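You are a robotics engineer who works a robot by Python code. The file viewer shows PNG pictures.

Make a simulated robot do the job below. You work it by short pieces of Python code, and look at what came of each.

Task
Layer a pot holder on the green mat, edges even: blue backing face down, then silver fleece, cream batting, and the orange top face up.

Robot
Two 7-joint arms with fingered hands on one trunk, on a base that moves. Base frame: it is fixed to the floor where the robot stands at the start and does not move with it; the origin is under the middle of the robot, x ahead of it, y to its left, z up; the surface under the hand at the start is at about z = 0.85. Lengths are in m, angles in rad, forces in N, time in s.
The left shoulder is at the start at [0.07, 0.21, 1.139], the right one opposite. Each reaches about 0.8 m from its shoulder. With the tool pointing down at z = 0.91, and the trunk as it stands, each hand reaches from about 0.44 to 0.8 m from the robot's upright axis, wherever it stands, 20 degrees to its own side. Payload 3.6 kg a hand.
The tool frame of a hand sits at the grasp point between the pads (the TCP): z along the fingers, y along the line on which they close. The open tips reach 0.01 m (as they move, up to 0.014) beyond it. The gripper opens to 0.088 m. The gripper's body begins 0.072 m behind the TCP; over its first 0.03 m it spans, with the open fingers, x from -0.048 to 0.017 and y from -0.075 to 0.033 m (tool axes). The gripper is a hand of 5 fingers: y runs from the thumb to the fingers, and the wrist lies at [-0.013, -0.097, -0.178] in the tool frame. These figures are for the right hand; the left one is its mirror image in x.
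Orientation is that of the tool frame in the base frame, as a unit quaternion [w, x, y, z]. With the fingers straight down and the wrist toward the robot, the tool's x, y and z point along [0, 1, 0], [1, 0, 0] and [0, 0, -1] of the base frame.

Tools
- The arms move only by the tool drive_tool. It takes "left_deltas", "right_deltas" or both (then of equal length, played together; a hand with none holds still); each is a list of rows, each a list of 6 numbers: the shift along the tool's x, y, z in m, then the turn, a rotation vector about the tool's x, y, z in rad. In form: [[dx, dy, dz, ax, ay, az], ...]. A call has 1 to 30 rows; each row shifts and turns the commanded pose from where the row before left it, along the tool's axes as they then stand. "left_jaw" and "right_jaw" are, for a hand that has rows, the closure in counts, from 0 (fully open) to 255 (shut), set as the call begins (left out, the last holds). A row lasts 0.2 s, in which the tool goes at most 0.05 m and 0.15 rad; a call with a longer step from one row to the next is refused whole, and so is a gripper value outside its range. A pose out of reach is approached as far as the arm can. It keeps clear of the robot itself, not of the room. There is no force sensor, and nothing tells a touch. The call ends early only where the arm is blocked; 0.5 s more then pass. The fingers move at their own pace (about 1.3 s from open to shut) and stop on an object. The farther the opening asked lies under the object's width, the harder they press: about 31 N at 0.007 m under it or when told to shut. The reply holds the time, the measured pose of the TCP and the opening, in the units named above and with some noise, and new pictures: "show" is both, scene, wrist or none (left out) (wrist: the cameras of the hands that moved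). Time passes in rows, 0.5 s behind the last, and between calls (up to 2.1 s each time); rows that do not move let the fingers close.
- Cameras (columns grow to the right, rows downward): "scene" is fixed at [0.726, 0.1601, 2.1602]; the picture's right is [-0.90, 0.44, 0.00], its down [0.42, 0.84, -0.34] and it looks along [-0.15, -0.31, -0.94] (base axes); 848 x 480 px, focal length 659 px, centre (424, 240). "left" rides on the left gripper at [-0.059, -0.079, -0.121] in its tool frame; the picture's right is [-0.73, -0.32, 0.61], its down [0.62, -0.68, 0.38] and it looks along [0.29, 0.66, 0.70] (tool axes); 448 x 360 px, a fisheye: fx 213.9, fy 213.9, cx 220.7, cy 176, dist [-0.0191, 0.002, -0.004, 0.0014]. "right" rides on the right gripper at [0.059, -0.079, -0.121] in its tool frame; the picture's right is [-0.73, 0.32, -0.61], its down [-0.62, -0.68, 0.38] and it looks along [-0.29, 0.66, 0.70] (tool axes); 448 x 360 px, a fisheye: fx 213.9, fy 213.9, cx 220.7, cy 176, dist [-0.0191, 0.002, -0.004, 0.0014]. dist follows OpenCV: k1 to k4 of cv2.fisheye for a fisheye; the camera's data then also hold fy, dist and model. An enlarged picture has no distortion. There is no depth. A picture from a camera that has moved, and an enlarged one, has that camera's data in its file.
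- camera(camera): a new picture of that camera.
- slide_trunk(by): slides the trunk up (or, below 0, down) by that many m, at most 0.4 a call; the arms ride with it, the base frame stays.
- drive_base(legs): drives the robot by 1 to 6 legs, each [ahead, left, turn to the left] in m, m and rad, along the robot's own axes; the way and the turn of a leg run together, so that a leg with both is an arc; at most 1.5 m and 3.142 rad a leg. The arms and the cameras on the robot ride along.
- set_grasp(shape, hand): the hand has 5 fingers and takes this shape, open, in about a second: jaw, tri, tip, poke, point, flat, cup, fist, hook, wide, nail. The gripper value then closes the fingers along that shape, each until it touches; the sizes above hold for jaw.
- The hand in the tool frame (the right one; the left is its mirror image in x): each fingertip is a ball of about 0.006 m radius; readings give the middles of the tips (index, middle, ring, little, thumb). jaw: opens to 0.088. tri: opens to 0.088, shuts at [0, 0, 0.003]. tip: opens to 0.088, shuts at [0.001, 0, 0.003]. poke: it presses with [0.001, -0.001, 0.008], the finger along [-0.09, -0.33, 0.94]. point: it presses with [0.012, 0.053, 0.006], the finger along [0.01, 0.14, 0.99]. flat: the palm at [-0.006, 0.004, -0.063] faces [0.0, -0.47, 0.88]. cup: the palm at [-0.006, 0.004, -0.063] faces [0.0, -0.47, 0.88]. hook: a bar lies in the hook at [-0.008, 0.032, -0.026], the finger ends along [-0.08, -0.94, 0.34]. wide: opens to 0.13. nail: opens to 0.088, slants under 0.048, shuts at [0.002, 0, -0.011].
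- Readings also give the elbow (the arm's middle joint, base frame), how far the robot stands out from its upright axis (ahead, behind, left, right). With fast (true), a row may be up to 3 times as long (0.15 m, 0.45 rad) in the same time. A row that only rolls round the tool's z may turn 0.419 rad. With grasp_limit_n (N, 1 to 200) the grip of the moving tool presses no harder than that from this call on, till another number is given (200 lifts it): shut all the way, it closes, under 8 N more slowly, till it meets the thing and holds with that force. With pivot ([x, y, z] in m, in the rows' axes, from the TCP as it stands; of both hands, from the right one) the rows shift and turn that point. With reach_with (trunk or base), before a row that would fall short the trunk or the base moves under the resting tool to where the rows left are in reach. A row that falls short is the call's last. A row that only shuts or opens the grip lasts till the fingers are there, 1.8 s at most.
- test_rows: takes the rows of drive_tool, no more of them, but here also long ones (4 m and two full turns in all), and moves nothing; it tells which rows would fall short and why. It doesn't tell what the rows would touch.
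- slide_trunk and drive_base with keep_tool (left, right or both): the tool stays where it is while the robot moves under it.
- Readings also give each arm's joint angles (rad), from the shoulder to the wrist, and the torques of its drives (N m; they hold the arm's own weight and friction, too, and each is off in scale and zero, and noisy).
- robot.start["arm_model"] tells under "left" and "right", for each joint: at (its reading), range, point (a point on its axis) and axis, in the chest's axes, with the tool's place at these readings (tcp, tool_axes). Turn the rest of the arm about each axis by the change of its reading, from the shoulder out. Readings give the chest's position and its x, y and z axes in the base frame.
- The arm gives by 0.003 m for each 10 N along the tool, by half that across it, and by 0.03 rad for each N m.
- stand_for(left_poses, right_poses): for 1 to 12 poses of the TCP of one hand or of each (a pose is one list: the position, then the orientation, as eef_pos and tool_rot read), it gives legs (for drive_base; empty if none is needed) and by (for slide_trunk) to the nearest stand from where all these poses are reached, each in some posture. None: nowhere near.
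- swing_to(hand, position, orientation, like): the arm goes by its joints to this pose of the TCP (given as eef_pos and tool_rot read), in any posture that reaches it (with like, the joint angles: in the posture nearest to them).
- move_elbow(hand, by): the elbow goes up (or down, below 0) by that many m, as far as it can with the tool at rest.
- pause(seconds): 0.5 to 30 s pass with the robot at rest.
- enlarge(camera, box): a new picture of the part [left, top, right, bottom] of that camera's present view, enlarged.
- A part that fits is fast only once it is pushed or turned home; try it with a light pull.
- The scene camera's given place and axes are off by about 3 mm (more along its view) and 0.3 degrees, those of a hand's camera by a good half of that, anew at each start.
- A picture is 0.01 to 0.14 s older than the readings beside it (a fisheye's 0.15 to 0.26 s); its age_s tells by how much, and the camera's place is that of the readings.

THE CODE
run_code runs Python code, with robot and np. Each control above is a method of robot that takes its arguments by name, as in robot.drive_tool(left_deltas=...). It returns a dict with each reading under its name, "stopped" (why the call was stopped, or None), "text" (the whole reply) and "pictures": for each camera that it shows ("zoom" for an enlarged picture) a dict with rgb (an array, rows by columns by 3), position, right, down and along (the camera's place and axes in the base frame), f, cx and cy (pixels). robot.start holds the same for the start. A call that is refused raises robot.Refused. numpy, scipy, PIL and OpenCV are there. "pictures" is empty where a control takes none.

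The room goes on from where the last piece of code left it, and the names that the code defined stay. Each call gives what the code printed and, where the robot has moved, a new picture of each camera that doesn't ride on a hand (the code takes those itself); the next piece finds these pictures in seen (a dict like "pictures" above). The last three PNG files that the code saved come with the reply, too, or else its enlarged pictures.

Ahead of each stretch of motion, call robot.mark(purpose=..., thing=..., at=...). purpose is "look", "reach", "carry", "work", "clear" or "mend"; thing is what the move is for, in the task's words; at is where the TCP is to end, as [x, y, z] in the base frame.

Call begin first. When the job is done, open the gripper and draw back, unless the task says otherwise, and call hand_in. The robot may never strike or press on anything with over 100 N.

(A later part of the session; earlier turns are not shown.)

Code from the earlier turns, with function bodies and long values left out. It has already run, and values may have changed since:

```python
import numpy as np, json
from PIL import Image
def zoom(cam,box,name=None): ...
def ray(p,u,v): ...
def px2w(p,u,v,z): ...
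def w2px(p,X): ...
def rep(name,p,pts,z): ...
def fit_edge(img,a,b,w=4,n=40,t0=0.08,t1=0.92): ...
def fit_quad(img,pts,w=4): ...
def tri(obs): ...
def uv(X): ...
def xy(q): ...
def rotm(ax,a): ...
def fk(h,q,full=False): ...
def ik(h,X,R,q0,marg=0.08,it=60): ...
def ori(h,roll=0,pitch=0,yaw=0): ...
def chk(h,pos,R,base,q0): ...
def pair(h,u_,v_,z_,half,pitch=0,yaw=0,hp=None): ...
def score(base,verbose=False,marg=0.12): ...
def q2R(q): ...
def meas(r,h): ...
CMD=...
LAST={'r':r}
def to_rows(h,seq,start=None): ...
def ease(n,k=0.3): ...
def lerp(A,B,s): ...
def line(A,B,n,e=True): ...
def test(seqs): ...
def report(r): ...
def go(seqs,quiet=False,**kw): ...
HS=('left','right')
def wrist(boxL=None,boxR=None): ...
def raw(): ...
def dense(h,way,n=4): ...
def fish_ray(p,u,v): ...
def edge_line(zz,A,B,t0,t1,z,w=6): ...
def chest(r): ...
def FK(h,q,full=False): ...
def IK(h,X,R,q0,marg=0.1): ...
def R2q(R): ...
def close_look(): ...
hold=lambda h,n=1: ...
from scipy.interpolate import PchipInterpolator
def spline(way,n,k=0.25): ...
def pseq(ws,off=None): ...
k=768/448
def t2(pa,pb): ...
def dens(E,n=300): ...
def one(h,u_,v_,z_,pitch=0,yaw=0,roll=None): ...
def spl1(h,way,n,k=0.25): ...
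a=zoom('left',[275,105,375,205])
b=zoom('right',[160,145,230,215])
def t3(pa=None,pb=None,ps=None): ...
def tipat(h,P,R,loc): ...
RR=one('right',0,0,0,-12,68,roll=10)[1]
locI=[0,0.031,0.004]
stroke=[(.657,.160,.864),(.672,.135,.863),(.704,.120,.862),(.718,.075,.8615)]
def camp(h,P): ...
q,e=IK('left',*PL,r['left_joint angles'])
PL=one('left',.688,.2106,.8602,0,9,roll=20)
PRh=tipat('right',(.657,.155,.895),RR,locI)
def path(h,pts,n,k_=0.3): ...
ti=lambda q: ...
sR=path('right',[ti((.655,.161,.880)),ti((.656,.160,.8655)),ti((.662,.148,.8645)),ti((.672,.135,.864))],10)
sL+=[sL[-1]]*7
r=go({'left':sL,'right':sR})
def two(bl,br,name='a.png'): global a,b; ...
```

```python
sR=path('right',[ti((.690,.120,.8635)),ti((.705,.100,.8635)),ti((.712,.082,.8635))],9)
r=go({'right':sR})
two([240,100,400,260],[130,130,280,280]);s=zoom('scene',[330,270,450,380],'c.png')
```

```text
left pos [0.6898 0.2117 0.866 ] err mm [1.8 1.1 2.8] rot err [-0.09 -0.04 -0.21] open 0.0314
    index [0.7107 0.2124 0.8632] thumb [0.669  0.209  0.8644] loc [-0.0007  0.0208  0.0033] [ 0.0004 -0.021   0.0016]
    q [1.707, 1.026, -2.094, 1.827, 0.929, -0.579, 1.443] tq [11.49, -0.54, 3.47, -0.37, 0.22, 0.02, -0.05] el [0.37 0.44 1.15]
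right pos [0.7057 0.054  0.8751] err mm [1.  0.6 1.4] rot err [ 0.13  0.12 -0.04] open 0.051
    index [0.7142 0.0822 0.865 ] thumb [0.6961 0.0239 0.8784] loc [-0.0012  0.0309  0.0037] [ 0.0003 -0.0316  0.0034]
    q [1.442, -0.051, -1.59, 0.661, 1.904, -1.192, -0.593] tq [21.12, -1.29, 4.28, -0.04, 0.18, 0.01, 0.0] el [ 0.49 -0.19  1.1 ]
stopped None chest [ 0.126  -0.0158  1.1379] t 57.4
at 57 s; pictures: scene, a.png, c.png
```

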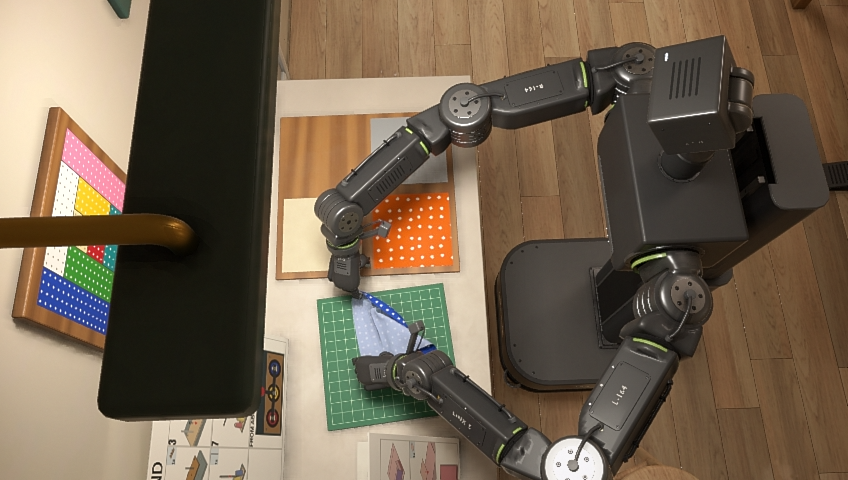

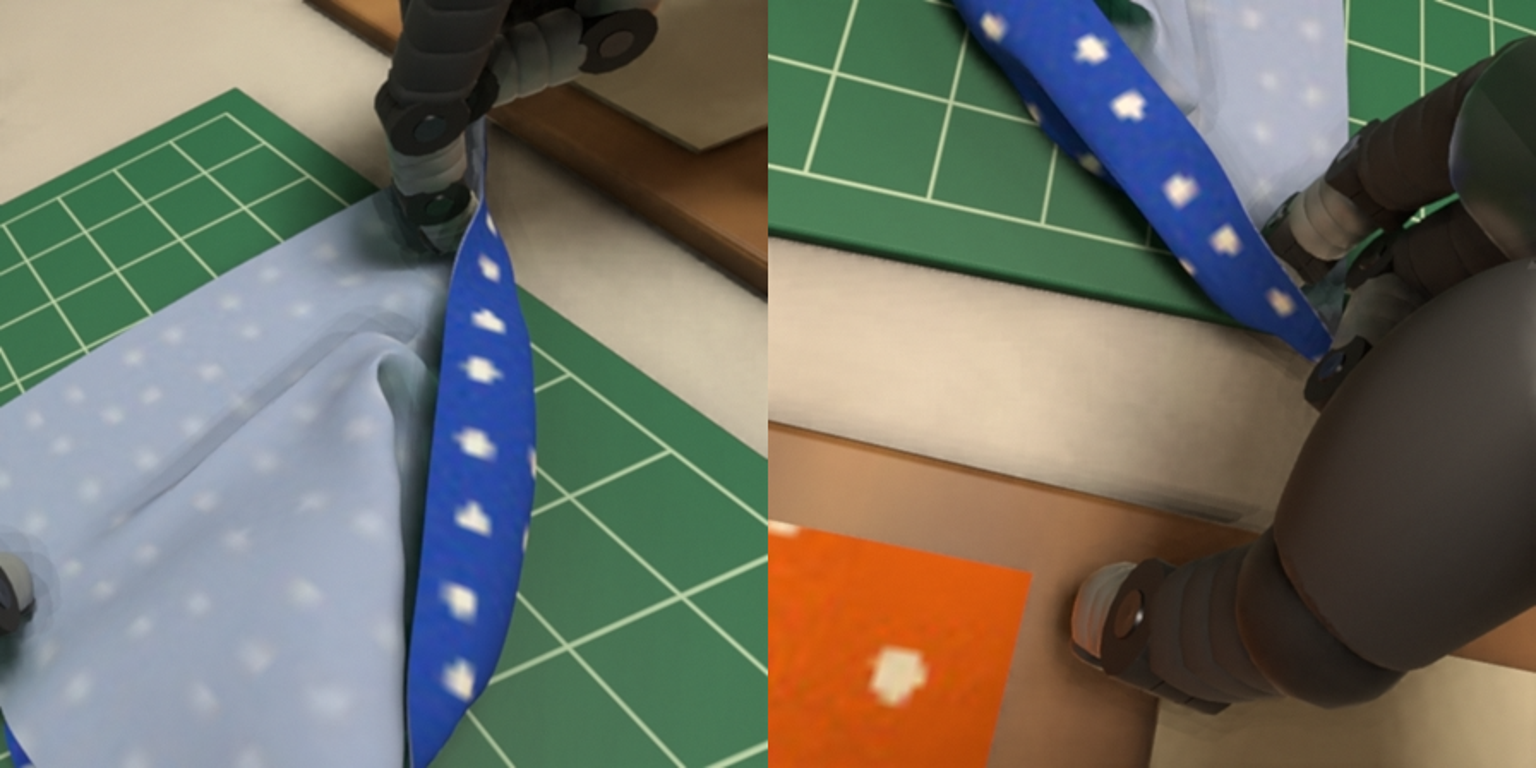

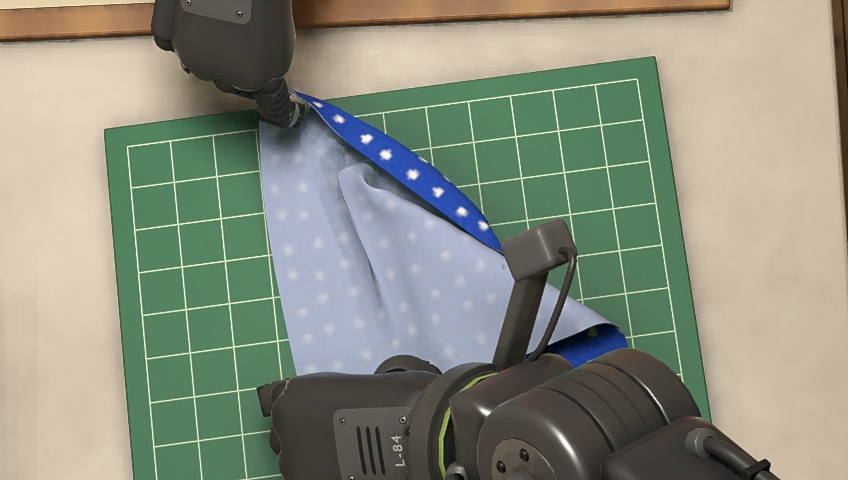

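```python
for nm,pa,pb,ps in [('d1',(491,225),(1280,302),(317,103)),('d2',(489,268),(1226,240),(340,119)),('d3',(488,320),(1180,190),(366,139)),('d4',(482,370),(1128,105),(386,155))]:
    print(nm,*t3(pa,pb,ps),*t3(pa,pb))
a0,b0=a,b
two([305,110,375,180],[205,165,265,225]);s=zoom('scene',[345,275,395,315],'c.png')
X,R=meas(r,'right');c=X+R@np.array(r['right_fingertips'][0]);print(w2px(a,xy(c))*k,w2px(b,xy(c))*k+[768,0],w2px(s,xy(c)))
```

```text
d1 [0.7091 0.0791 0.8653] [3.5 9.1 6. ] [0.7139 0.0781 0.8622] [5.9 5.9]
d2 [0.6981 0.0876 0.8649] [2.7 8.  5.5] [0.7021 0.087  0.8626] [5. 5.]
d3 [0.6874 0.096  0.8626] [2.4 8.9 6.7] [0.6915 0.0948 0.8607] [5.3 5.3]
d4 [0.6758 0.1065 0.8662] [2.4 6.5 4.3] [0.6783 0.1064 0.8651] [4.3 4.3]
[533.7211 309.7187] [1020.385   298.4994] [304.2844 238.9561]
at 57 s; pictures: a.png, c.png
```

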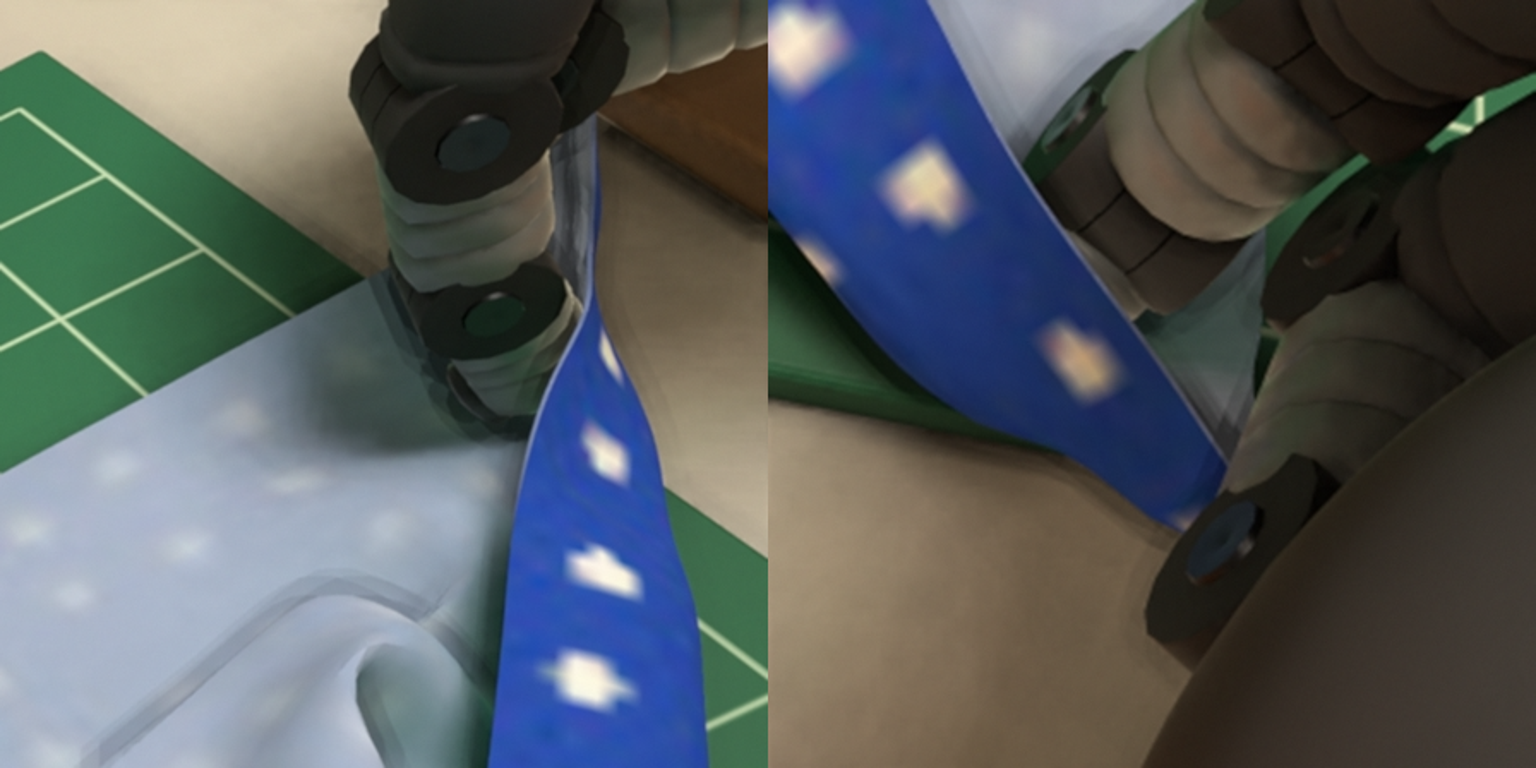

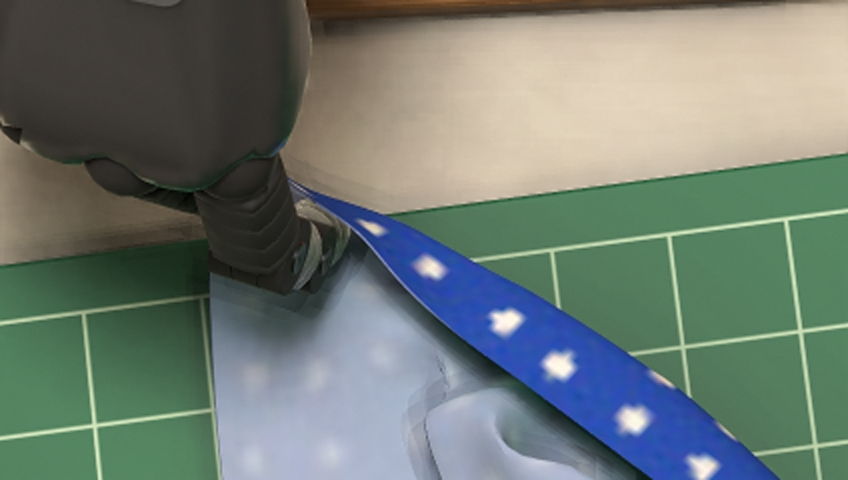

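```python
robot.mark(purpose='mend',thing='blue backing',at=xy([.712,.077,.869]).tolist())
X0,R0=CMD['right'];sR=[(X0+R0[:,1]*d+[0,0,.0005],R0) for d in (.009,.014,.018,.021,.023,.023,.023)]
r=go({'left':hold('left',7),'right':sR},left_jaw=255,right_jaw=255,grasp_limit_n=6)
two([170,110,390,290],[140,150,260,270]);two([180,170,290,280],[130,70,250,190],'b.png')
```

```text
left pos [0.6863 0.212  0.8664] err mm [-1.7  1.4  3.2] rot err [-0.03  0.03 -0.38] open 0.0005
    index [0.6848 0.2092 0.8663] thumb [0.6772 0.2084 0.8616] loc [-0.0024 -0.0018  0.001 ] [-0.0007 -0.0095  0.0054]
    q [1.71, 1.025, -2.098, 1.827, 0.941, -0.581, 1.435] tq [11.66, -0.5, 4.32, -2.48, -0.5, -0.01, -0.01] el [0.37 0.44 1.15]
right pos [0.7109 0.0744 0.8698] err mm [ 0.1 -0.7  0.3] rot err [ 0.14  0.01 -0.04] open 0.0002
    index [0.7088 0.0764 0.8661] thumb [0.7077 0.065  0.8691] loc [0.0019 0.0021 0.0038] [ 0.     -0.0095  0.0028]
    q [1.426, -0.25, -1.557, 0.309, 1.918, -1.246, -0.745] tq [21.2, -1.25, 2.25, 0.38, 0.24, 0.0, 0.05] el [ 0.48 -0.12  1.1 ]
stopped None chest [ 0.1235 -0.0175  1.1377] t 59.4
at 61 s; pictures: scene, a.png, b.png
```

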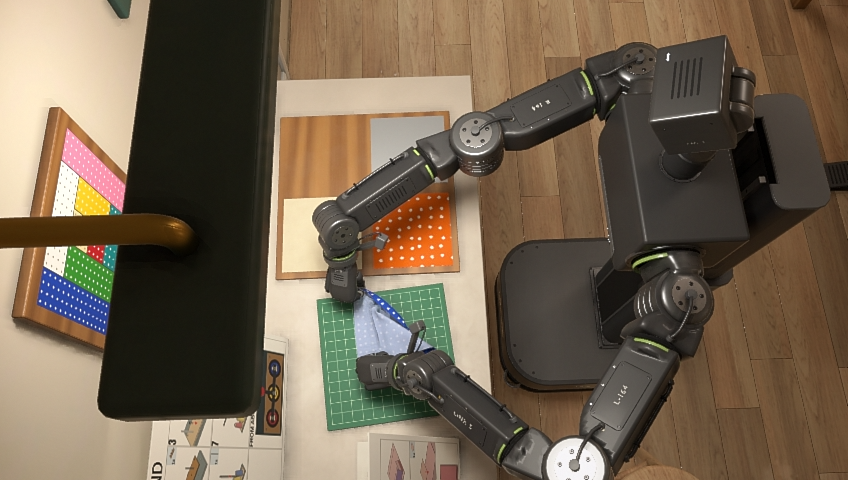

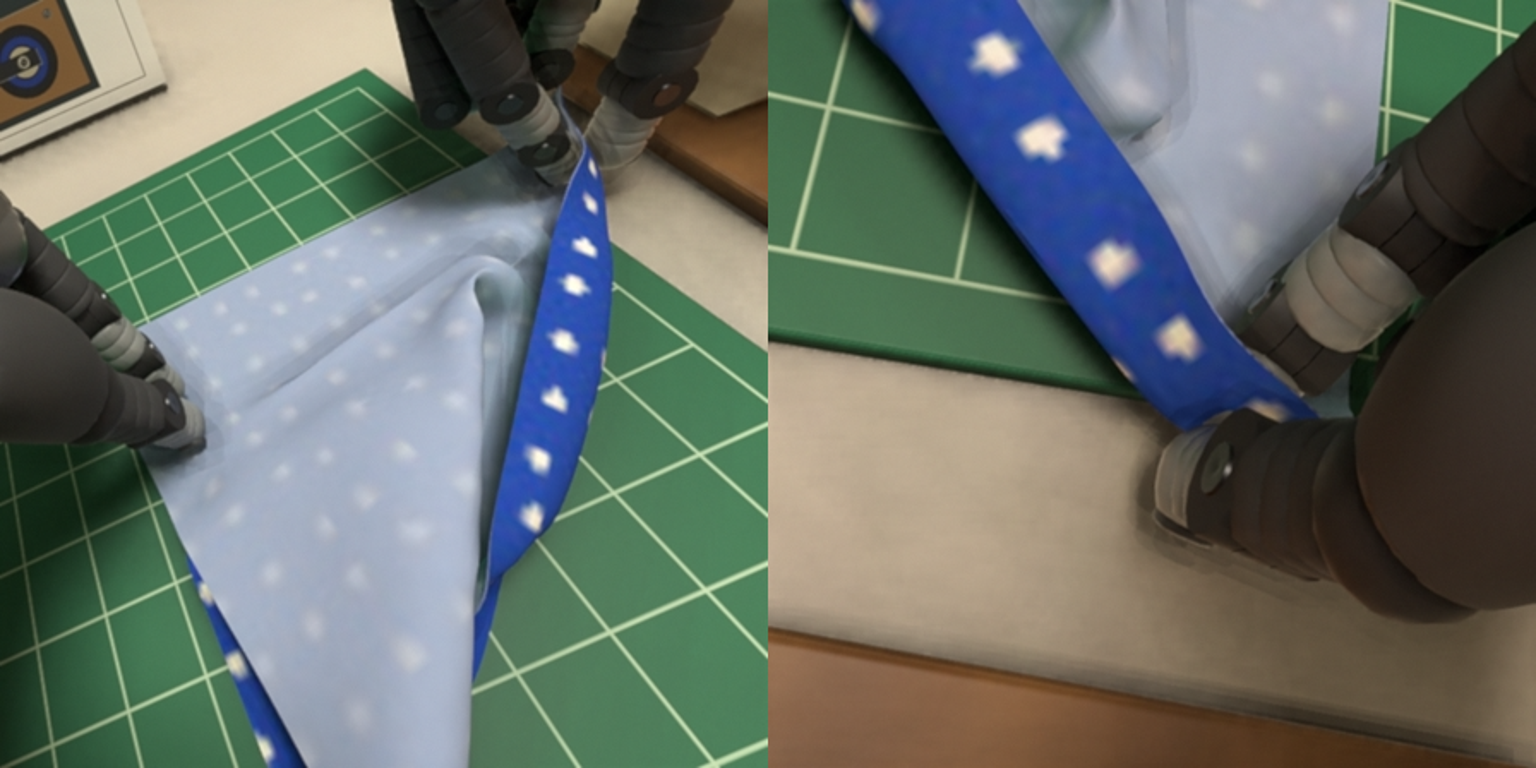

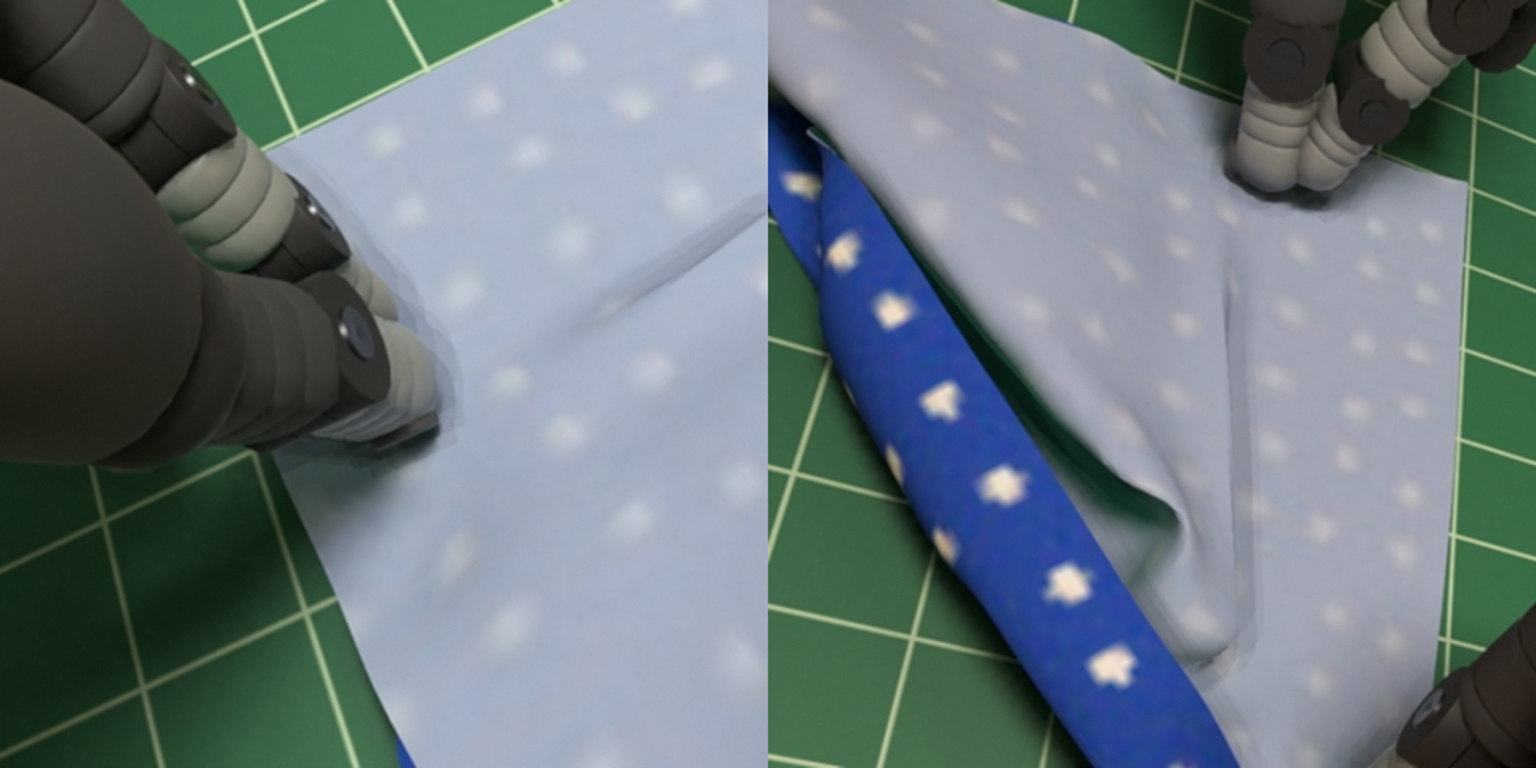

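```python
robot.mark(purpose='mend',thing='blue backing',at=xy([.688,.211,.863]).tolist())
PL1=one('left',.688,.211,.872,0,9,roll=10);PL2=one('left',.688,.211,.868,0,9,roll=4);PL3=one('left',.688,.211,.8605,0,9,roll=4)
sL=[lerp(CMD['left'],PL1,.5),PL1,lerp(PL1,PL2,.5),PL2]
r=go({'left':sL},left_jaw=170,quiet=True)
r=go({'left':line(PL2,PL3,3)})
two([180,170,290,280],[130,70,250,190],'b.png')
```

```text
left pos [0.6883 0.212  0.866 ] err mm [0.3 1.  5.5] rot err [-0.18 -0.32 -0.03] open 0.0304
    index [0.7092 0.2143 0.8631] thumb [0.6675 0.209  0.8634] loc [0.    0.021 0.003] [-0.0003 -0.021   0.0025]
    q [1.758, 0.901, -2.126, 1.847, 0.867, -0.859, 1.456] tq [9.98, -2.49, 2.14, -1.01, 0.5, 0.19, 0.0] el [0.4  0.42 1.16]
right pos [0.7115 0.0757 0.8705] err mm [0.7 0.7 1. ] rot err [ 0.01  0.   -0.17] open 0.0002
    index [0.7101 0.079  0.8662] thumb [0.7085 0.0692 0.8691] loc [0.0015 0.0036 0.004 ] [ 0.0005 -0.0067  0.003 ]
    q [1.424, -0.255, -1.555, 0.302, 1.916, -1.246, -0.75] tq [19.95, -1.85, 2.32, 0.03, 0.25, -0.02, -0.03] el [ 0.48 -0.12  1.1 ]
stopped None chest [ 0.1236 -0.018   1.1395] t 63.1
at 63 s; pictures: scene, b.png
```

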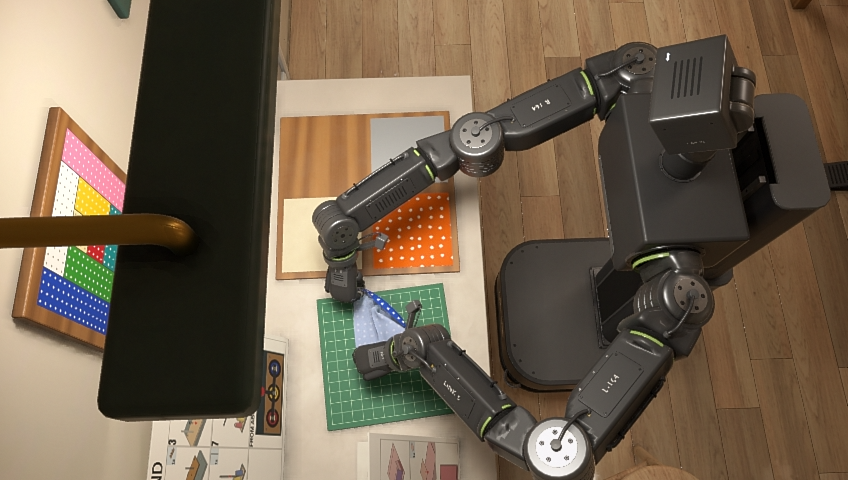

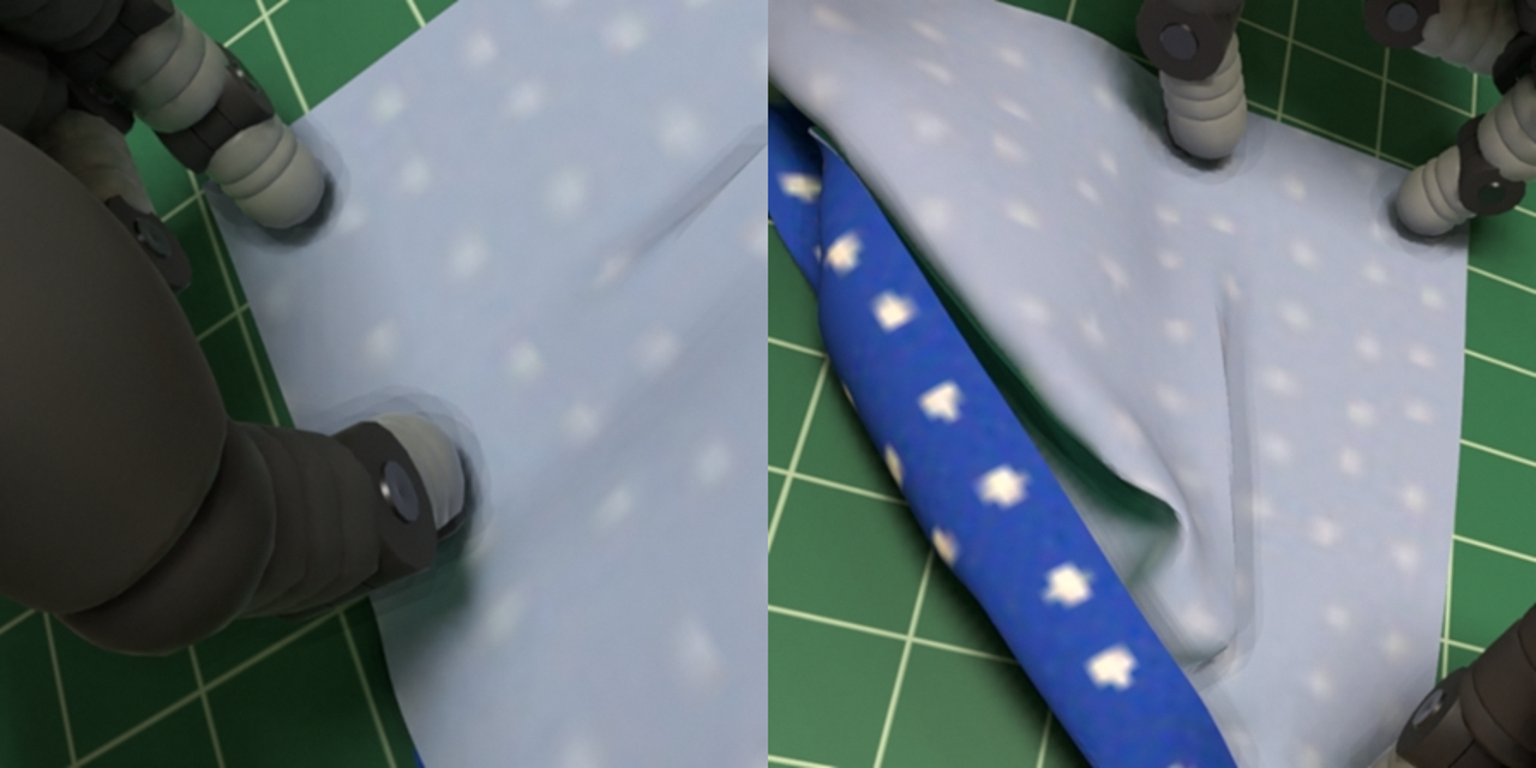

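```python
r=go({'left':line(CMD['left'],(CMD['left'][0]+[0,0,.0005],CMD['left'][1]),1)+[(CMD['left'][0]+[0,0,.0005],CMD['left'][1])]*2},left_jaw=255,grasp_limit_n=14)
two([180,170,290,280],[130,70,250,190],'b.png')
```

```text
left pos [0.6871 0.212  0.8634] err mm [-0.9  1.   2.4] rot err [-0.21  0.09 -0.05] open 0.0148
    index [0.6875 0.2095 0.8645] thumb [0.6792 0.2105 0.8621] loc [-0.0026  0.0001 -0.0009] [-0.0004 -0.008   0.0013]
    q [1.756, 0.902, -2.128, 1.847, 0.869, -0.857, 1.454] tq [13.96, -1.54, 4.59, -2.88, -0.52, 0.16, 0.07] el [0.4  0.42 1.16]
right pos [0.7112 0.0758 0.8706] err mm [0.4 0.8 1.1] rot err [ 0.01  0.   -0.17] open 0.0002
    index [0.7098 0.0791 0.8663] thumb [0.7082 0.0692 0.8692] loc [0.0015 0.0036 0.004 ] [ 0.0005 -0.0067  0.003 ]
    q [1.424, -0.255, -1.553, 0.3, 1.916, -1.248, -0.75] tq [20.63, -1.73, 2.36, 0.11, 0.27, -0.04, -0.01] el [ 0.48 -0.13  1.1 ]
stopped None chest [ 0.1232 -0.0182  1.1392] t 64.3
at 65 s; pictures: scene, b.png
```

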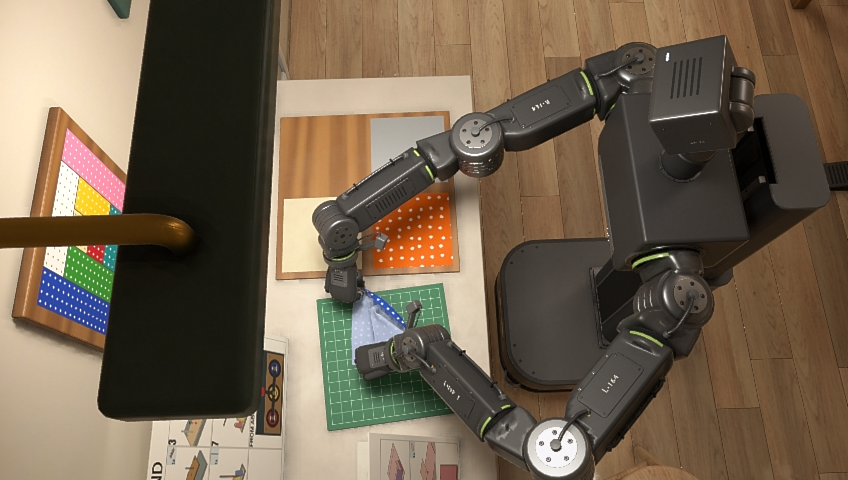

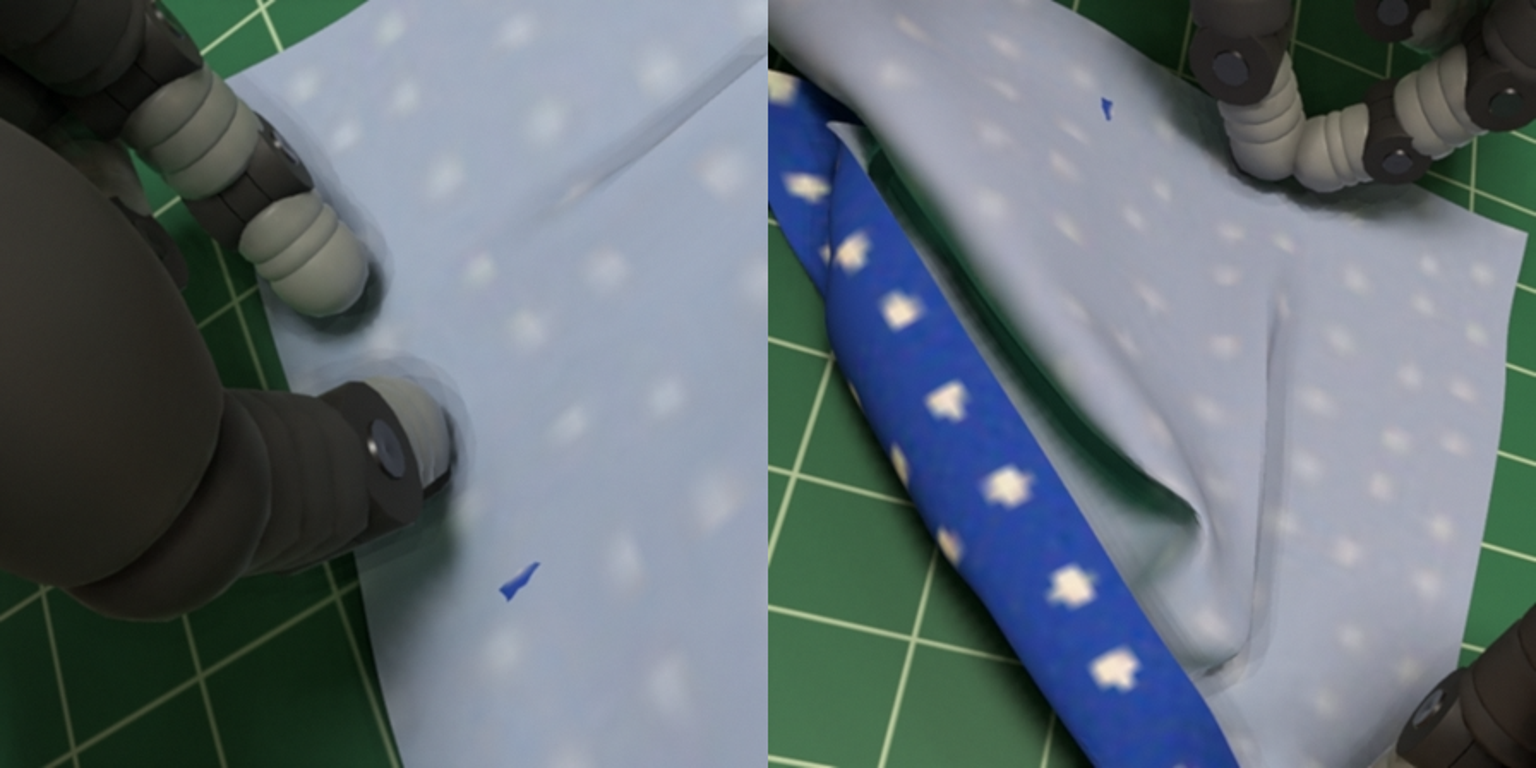

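```python
two([270,200,420,350],[110,70,220,180]);s=zoom('scene',[370,290,450,365],'c.png');P=raw()
```

```text
at 65 s; pictures: a.png, c.png, raw.png
```

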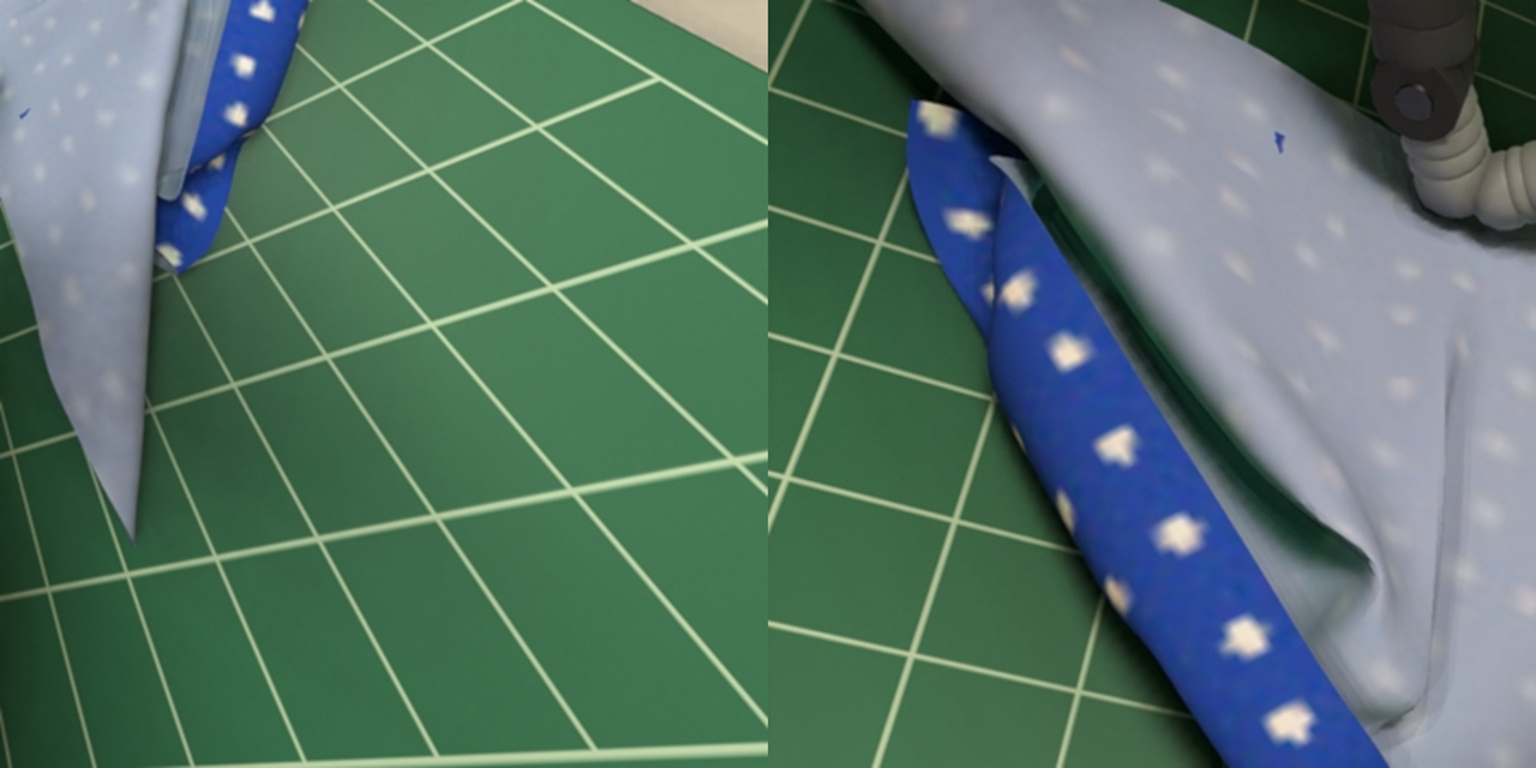

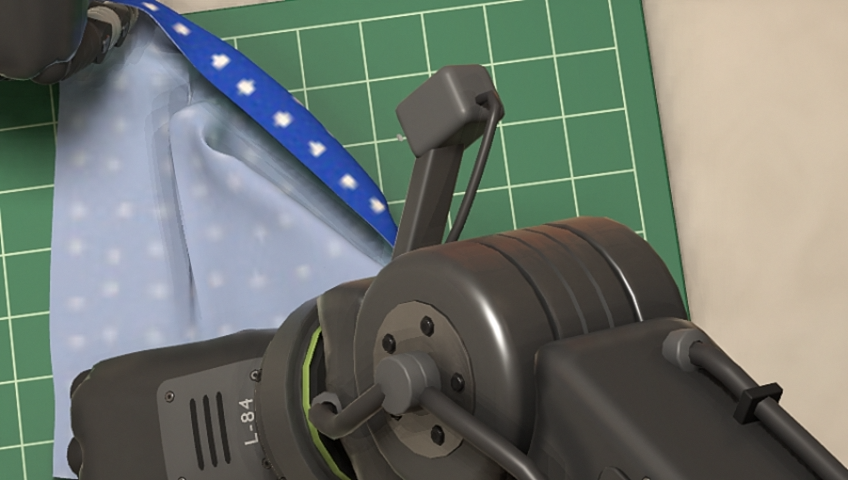

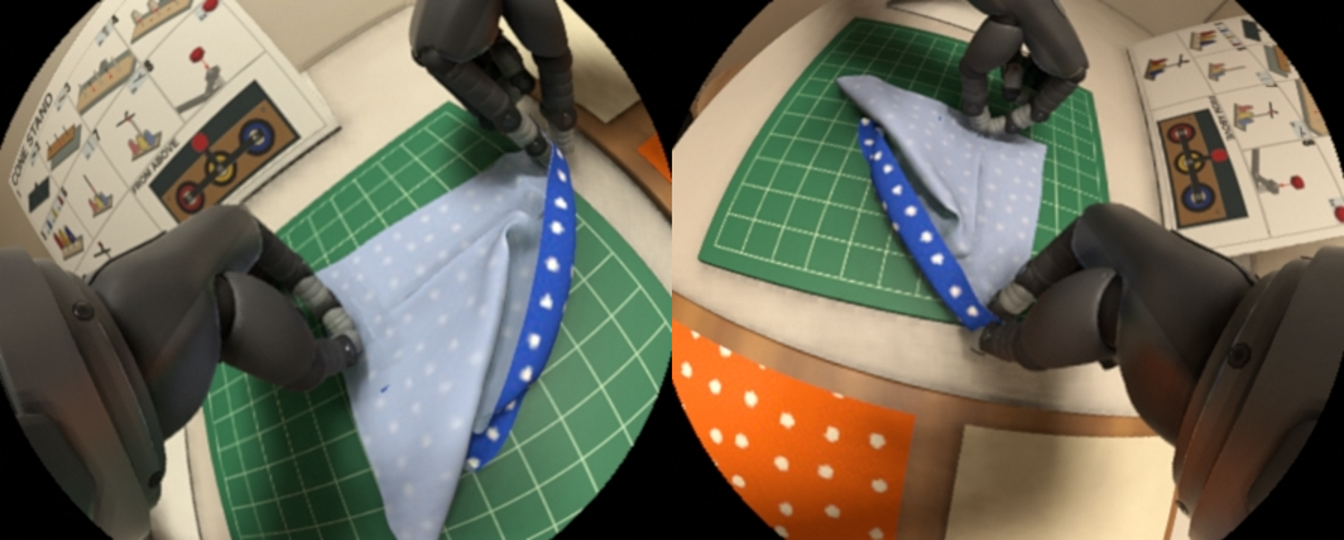

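```python
print('NR',*t3((178,273),(912,101)),'fold',*t3((165,198),(990,158)))
robot.mark(purpose='mend',thing='blue backing',at=xy([.69,.08,.91]).tolist())
sL=spl1('left',[(.688,.211,.861,0,9,4),(.688,.211,.885,0,9,4),(.65,.235,.915,0,5,8)],8)
sR=[CMD['right']]*2+line(CMD['right'],one('right',.690,.080,.905,-6,60,roll=10),6)
t=test({'left':sL,'right':sR})
r=go({'left':sL,'right':sR},left_jaw=150,grasp_limit_n=10)
P=raw();two([250,90,420,260],[120,110,290,280])
```

```text
NR [0.6044 0.1785 0.8611] [1. 1.] fold [0.6181 0.1726 0.8633] [0.2 0.2]
every row is in reach
left fingertips at the last pose, as now bent (base frame): [[0.693, -0.049, 0.914], [0.691, -0.032, 0.955], [0.694, -0.018, 0.96], [0.697, -0.008, 0.963], [0.681, -0.043, 0.915]]
right fingertips at the last pose, as now bent (base frame): [[0.664, -0.2, 0.902], [0.677, -0.214, 0.953], [0.685, -0.226, 0.956], [0.692, -0.234, 0.958], [0.659, -0.208, 0.903]]
!!! clock: 65.6
left_eef_pos: [0.715, -0.0823, 0.8672]
left_tool_rot: [0.023, 0.802, 0.596, -0.03]
left_opening: 0.0391
left_shape: tip
left_fingertips: [[0.0002, 0.0243, 0.0042], [0.0067, -0.0039, -0.0397], [0.021, -0.0057, -0.0472], [0.0304, -0.0076, -0.0523], [-0.0002, -0.0265, 0.0024]]
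left_joint angles: [1.756, 0.911, -2.115, 1.857, 0.869, -0.869, 1.449]
left_joint torques: [16.5, -1.0, 7.07, -1.3, -0.38, 0.27, 0.14]
left_elbow: [0.5325, 0.2242, 1.1606]
right_eef_pos: [0.6833, -0.2175, 0.87]
right_tool_rot: [-0.128, 0.345, 0.928, -0.065]
right_opening: 0.0002
right_shape: tip
right_fingertips: [[0.0014, 0.0033, 0.0026], [-0.007, -0.0025, -0.0491], [-0.0212, -0.0042, -0.055], [-0.0308, -0.0053, -0.0594], [-0.0021, -0.0039, 0.0032]]
right_joint angles: [1.426, -0.251, -1.555, 0.307, 1.915, -1.246, -0.747]
right_joint torques: [20.53, -1.86, 2.32, 0.18, 0.25, 0.02, 0.01]
right_elbow: [0.3871, -0.3067, 1.0979]
left joints allow a turn about the tool's z of: [0.524, -1.745]
right joints allow a turn about the tool's z of: [1.571, 0.0]
trunk travel left (down, up): [-0.675, 0.265]
robot x, y, heading: [0.1013, -0.0667, -0.416]
stands out: [0.67, 0.267, 0.515, 0.274]
chest position: [0.1081, -0.0651, 1.1391]
chest axes: [[0.9146, -0.4044, -0.0036], [0.4044, 0.9146, -0.0015], [0.0039, -0.0001, 1.0]]
stopped in row 3 (right hand): the arm was blocked; the commanded pose is now the measured one
left pos [0.6877 0.2123 0.8672] err mm [ 37.7 -22.7 -47.8] rot err [3.66 0.25 3.96] open 0.0391
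    index [0.7118 0.2151 0.863 ] thumb [0.6614 0.2087 0.8648] loc [0.0002 0.0243 0.0042] [-0.0002 -0.0265  0.0024]
    q [1.756, 0.911, -2.115, 1.857, 0.869, -0.869, 1.449] tq [16.5, -1.0, 7.07, -1.3, -0.38, 0.27, 0.14] el [0.4  0.42 1.16]
right pos [0.7131 0.0757 0.87  ] err mm [ 23.1  -4.3 -35. ] rot err [-5.48  2.75  7.98] open 0.0002
    index [0.712  0.0789 0.8671] thumb [0.7132 0.071  0.8673] loc [0.0014 0.0033 0.0026] [-0.0021 -0.0039  0.0032]
    q [1.426, -0.251, -1.555, 0.307, 1.915, -1.246, -0.747] tq [20.53, -1.86, 2.32, 0.18, 0.25, 0.02, 0.01] el [ 0.48 -0.13  1.1 ]
stopped stopped in row 3 (right hand): the arm was blocked; the commanded pose is now the measured one chest [ 0.1252 -0.0161  1.1391] t 65.6
at 66 s; pictures: scene, raw.png, a.png
```

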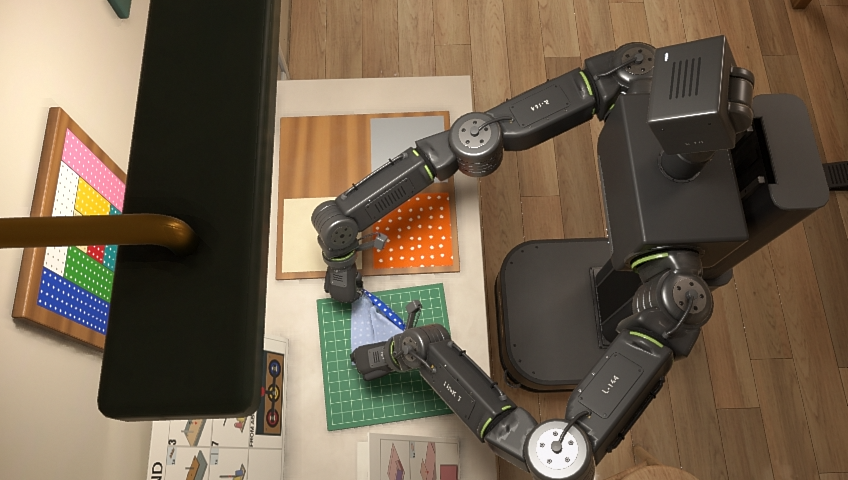

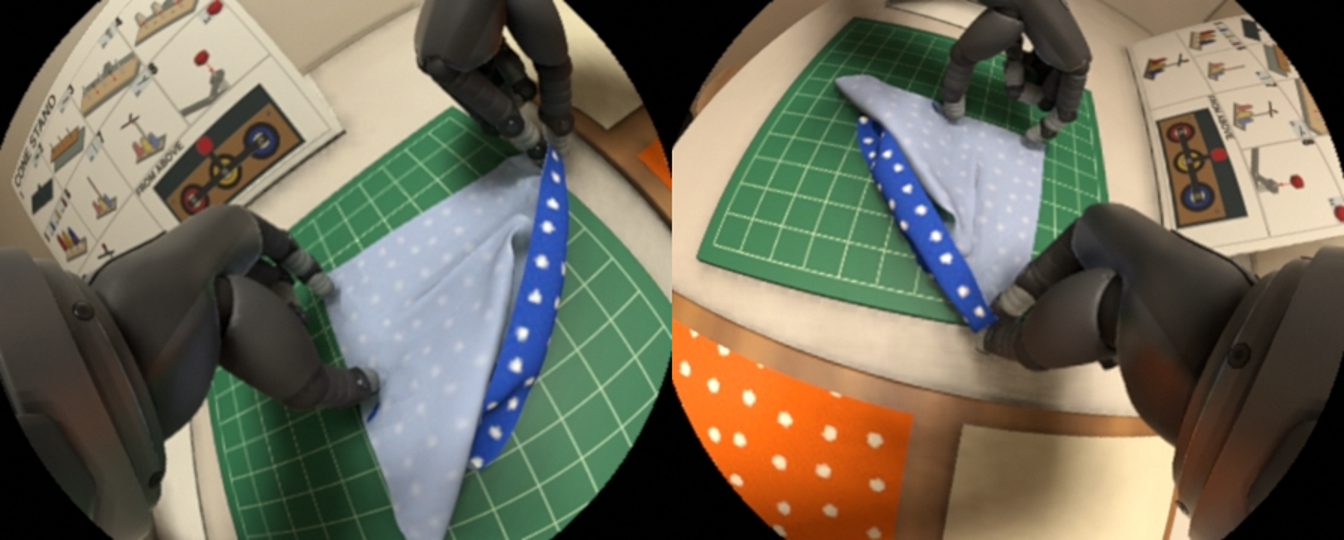

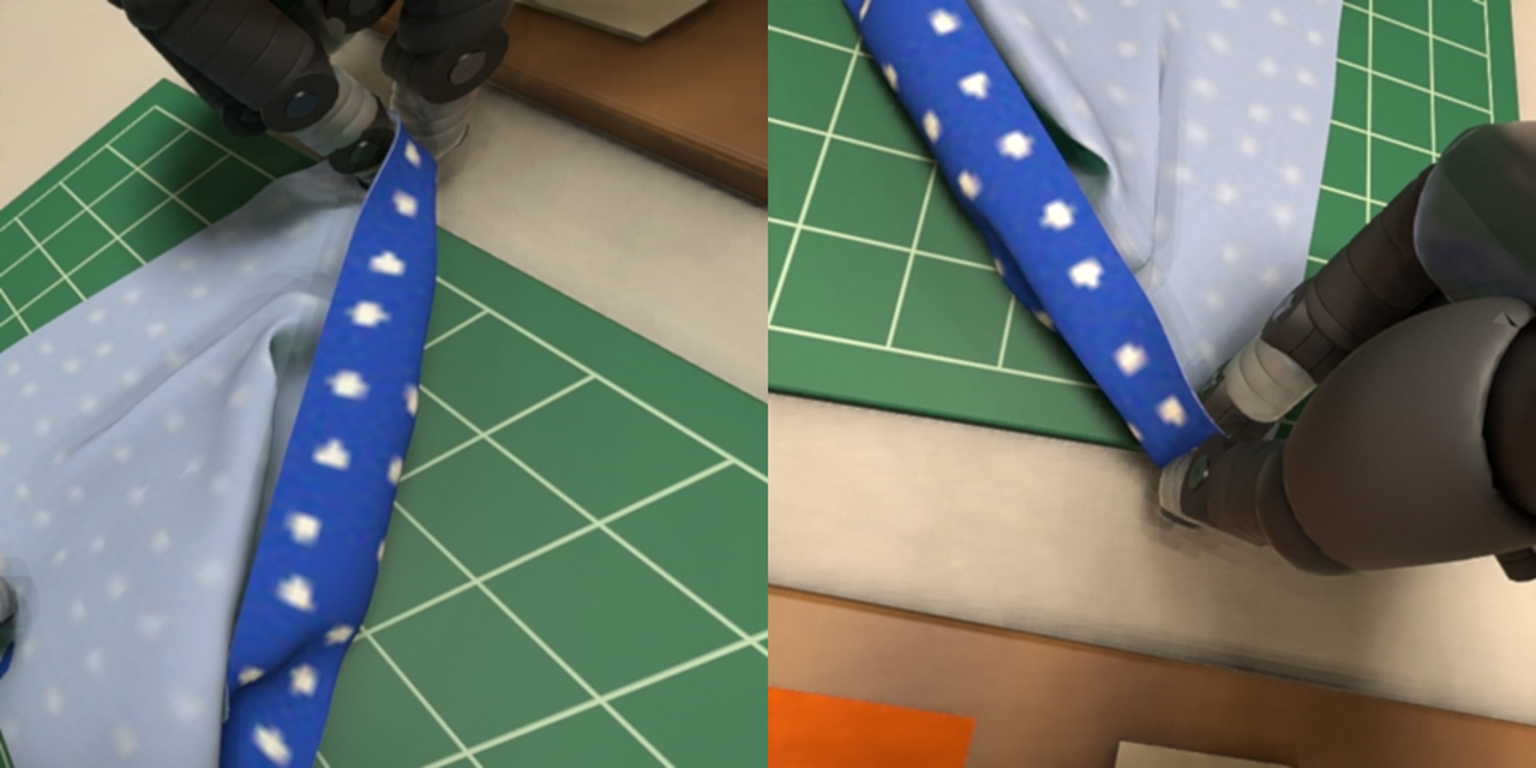

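```python
def sync(r=None):
    r=r or LAST['r']
    for h in HS: CMD[h]=list(meas(r,h))
sync()
B=(CMD['right'][0]+[-.018,-.004,.028],lerp(CMD['right'],one('right',0,0,0,-6,60,roll=10),.6)[1])
sR=line(CMD['right'],B,6)
sL=line(CMD['left'],one('left',.675,.222,.905,0,7,6),6)
t=test({'left':sL,'right':sR})
r=go({'left':sL,'right':sR},grasp_limit_n=7)
P=raw();two([250,90,420,260],[120,130,290,300])
```

```text
every row is in reach
left fingertips at the last pose, as now bent (base frame): [[0.731, -0.077, 0.902], [0.707, -0.057, 0.945], [0.709, -0.043, 0.95], [0.712, -0.033, 0.954], [0.682, -0.061, 0.904]]
right fingertips at the last pose, as now bent (base frame): [[0.662, -0.21, 0.895], [0.677, -0.222, 0.945], [0.687, -0.233, 0.949], [0.694, -0.241, 0.951], [0.66, -0.218, 0.896]]
left pos [0.6754 0.2235 0.9047] err mm [ 0.4  1.5 -0.3] rot err [ 0.14  0.11 -0.12] open 0.0361
    index [0.699  0.2248 0.901 ] thumb [0.6503 0.2206 0.9025] loc [-0.0003  0.0237  0.0037] [-0.0005 -0.0252  0.0023]
    q [1.843, 1.012, -2.094, 1.932, 0.981, -0.876, 1.316] tq [16.59, -2.4, 7.21, -1.43, -0.23, 0.29, 0.06] el [0.37 0.44 1.17]
right pos [0.6912 0.0707 0.8989] err mm [-3.8 -1.   0.9] rot err [ 0.1   0.04 -0.13] open 0.0002
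    index [0.6879 0.0741 0.8965] thumb [0.6896 0.0659 0.8959] loc [0.0038 0.0023 0.0029] [-0.0009 -0.0046  0.0036]
    q [1.471, 0.056, -1.58, 0.93, 1.841, -1.08, -0.353] tq [20.89, -0.05, 5.72, 0.2, 0.14, 0.19, 0.05] el [ 0.5  -0.22  1.11]
stopped None chest [ 0.125  -0.0162  1.1391] t 67.3
at 67 s; pictures: scene, raw.png, a.png
```

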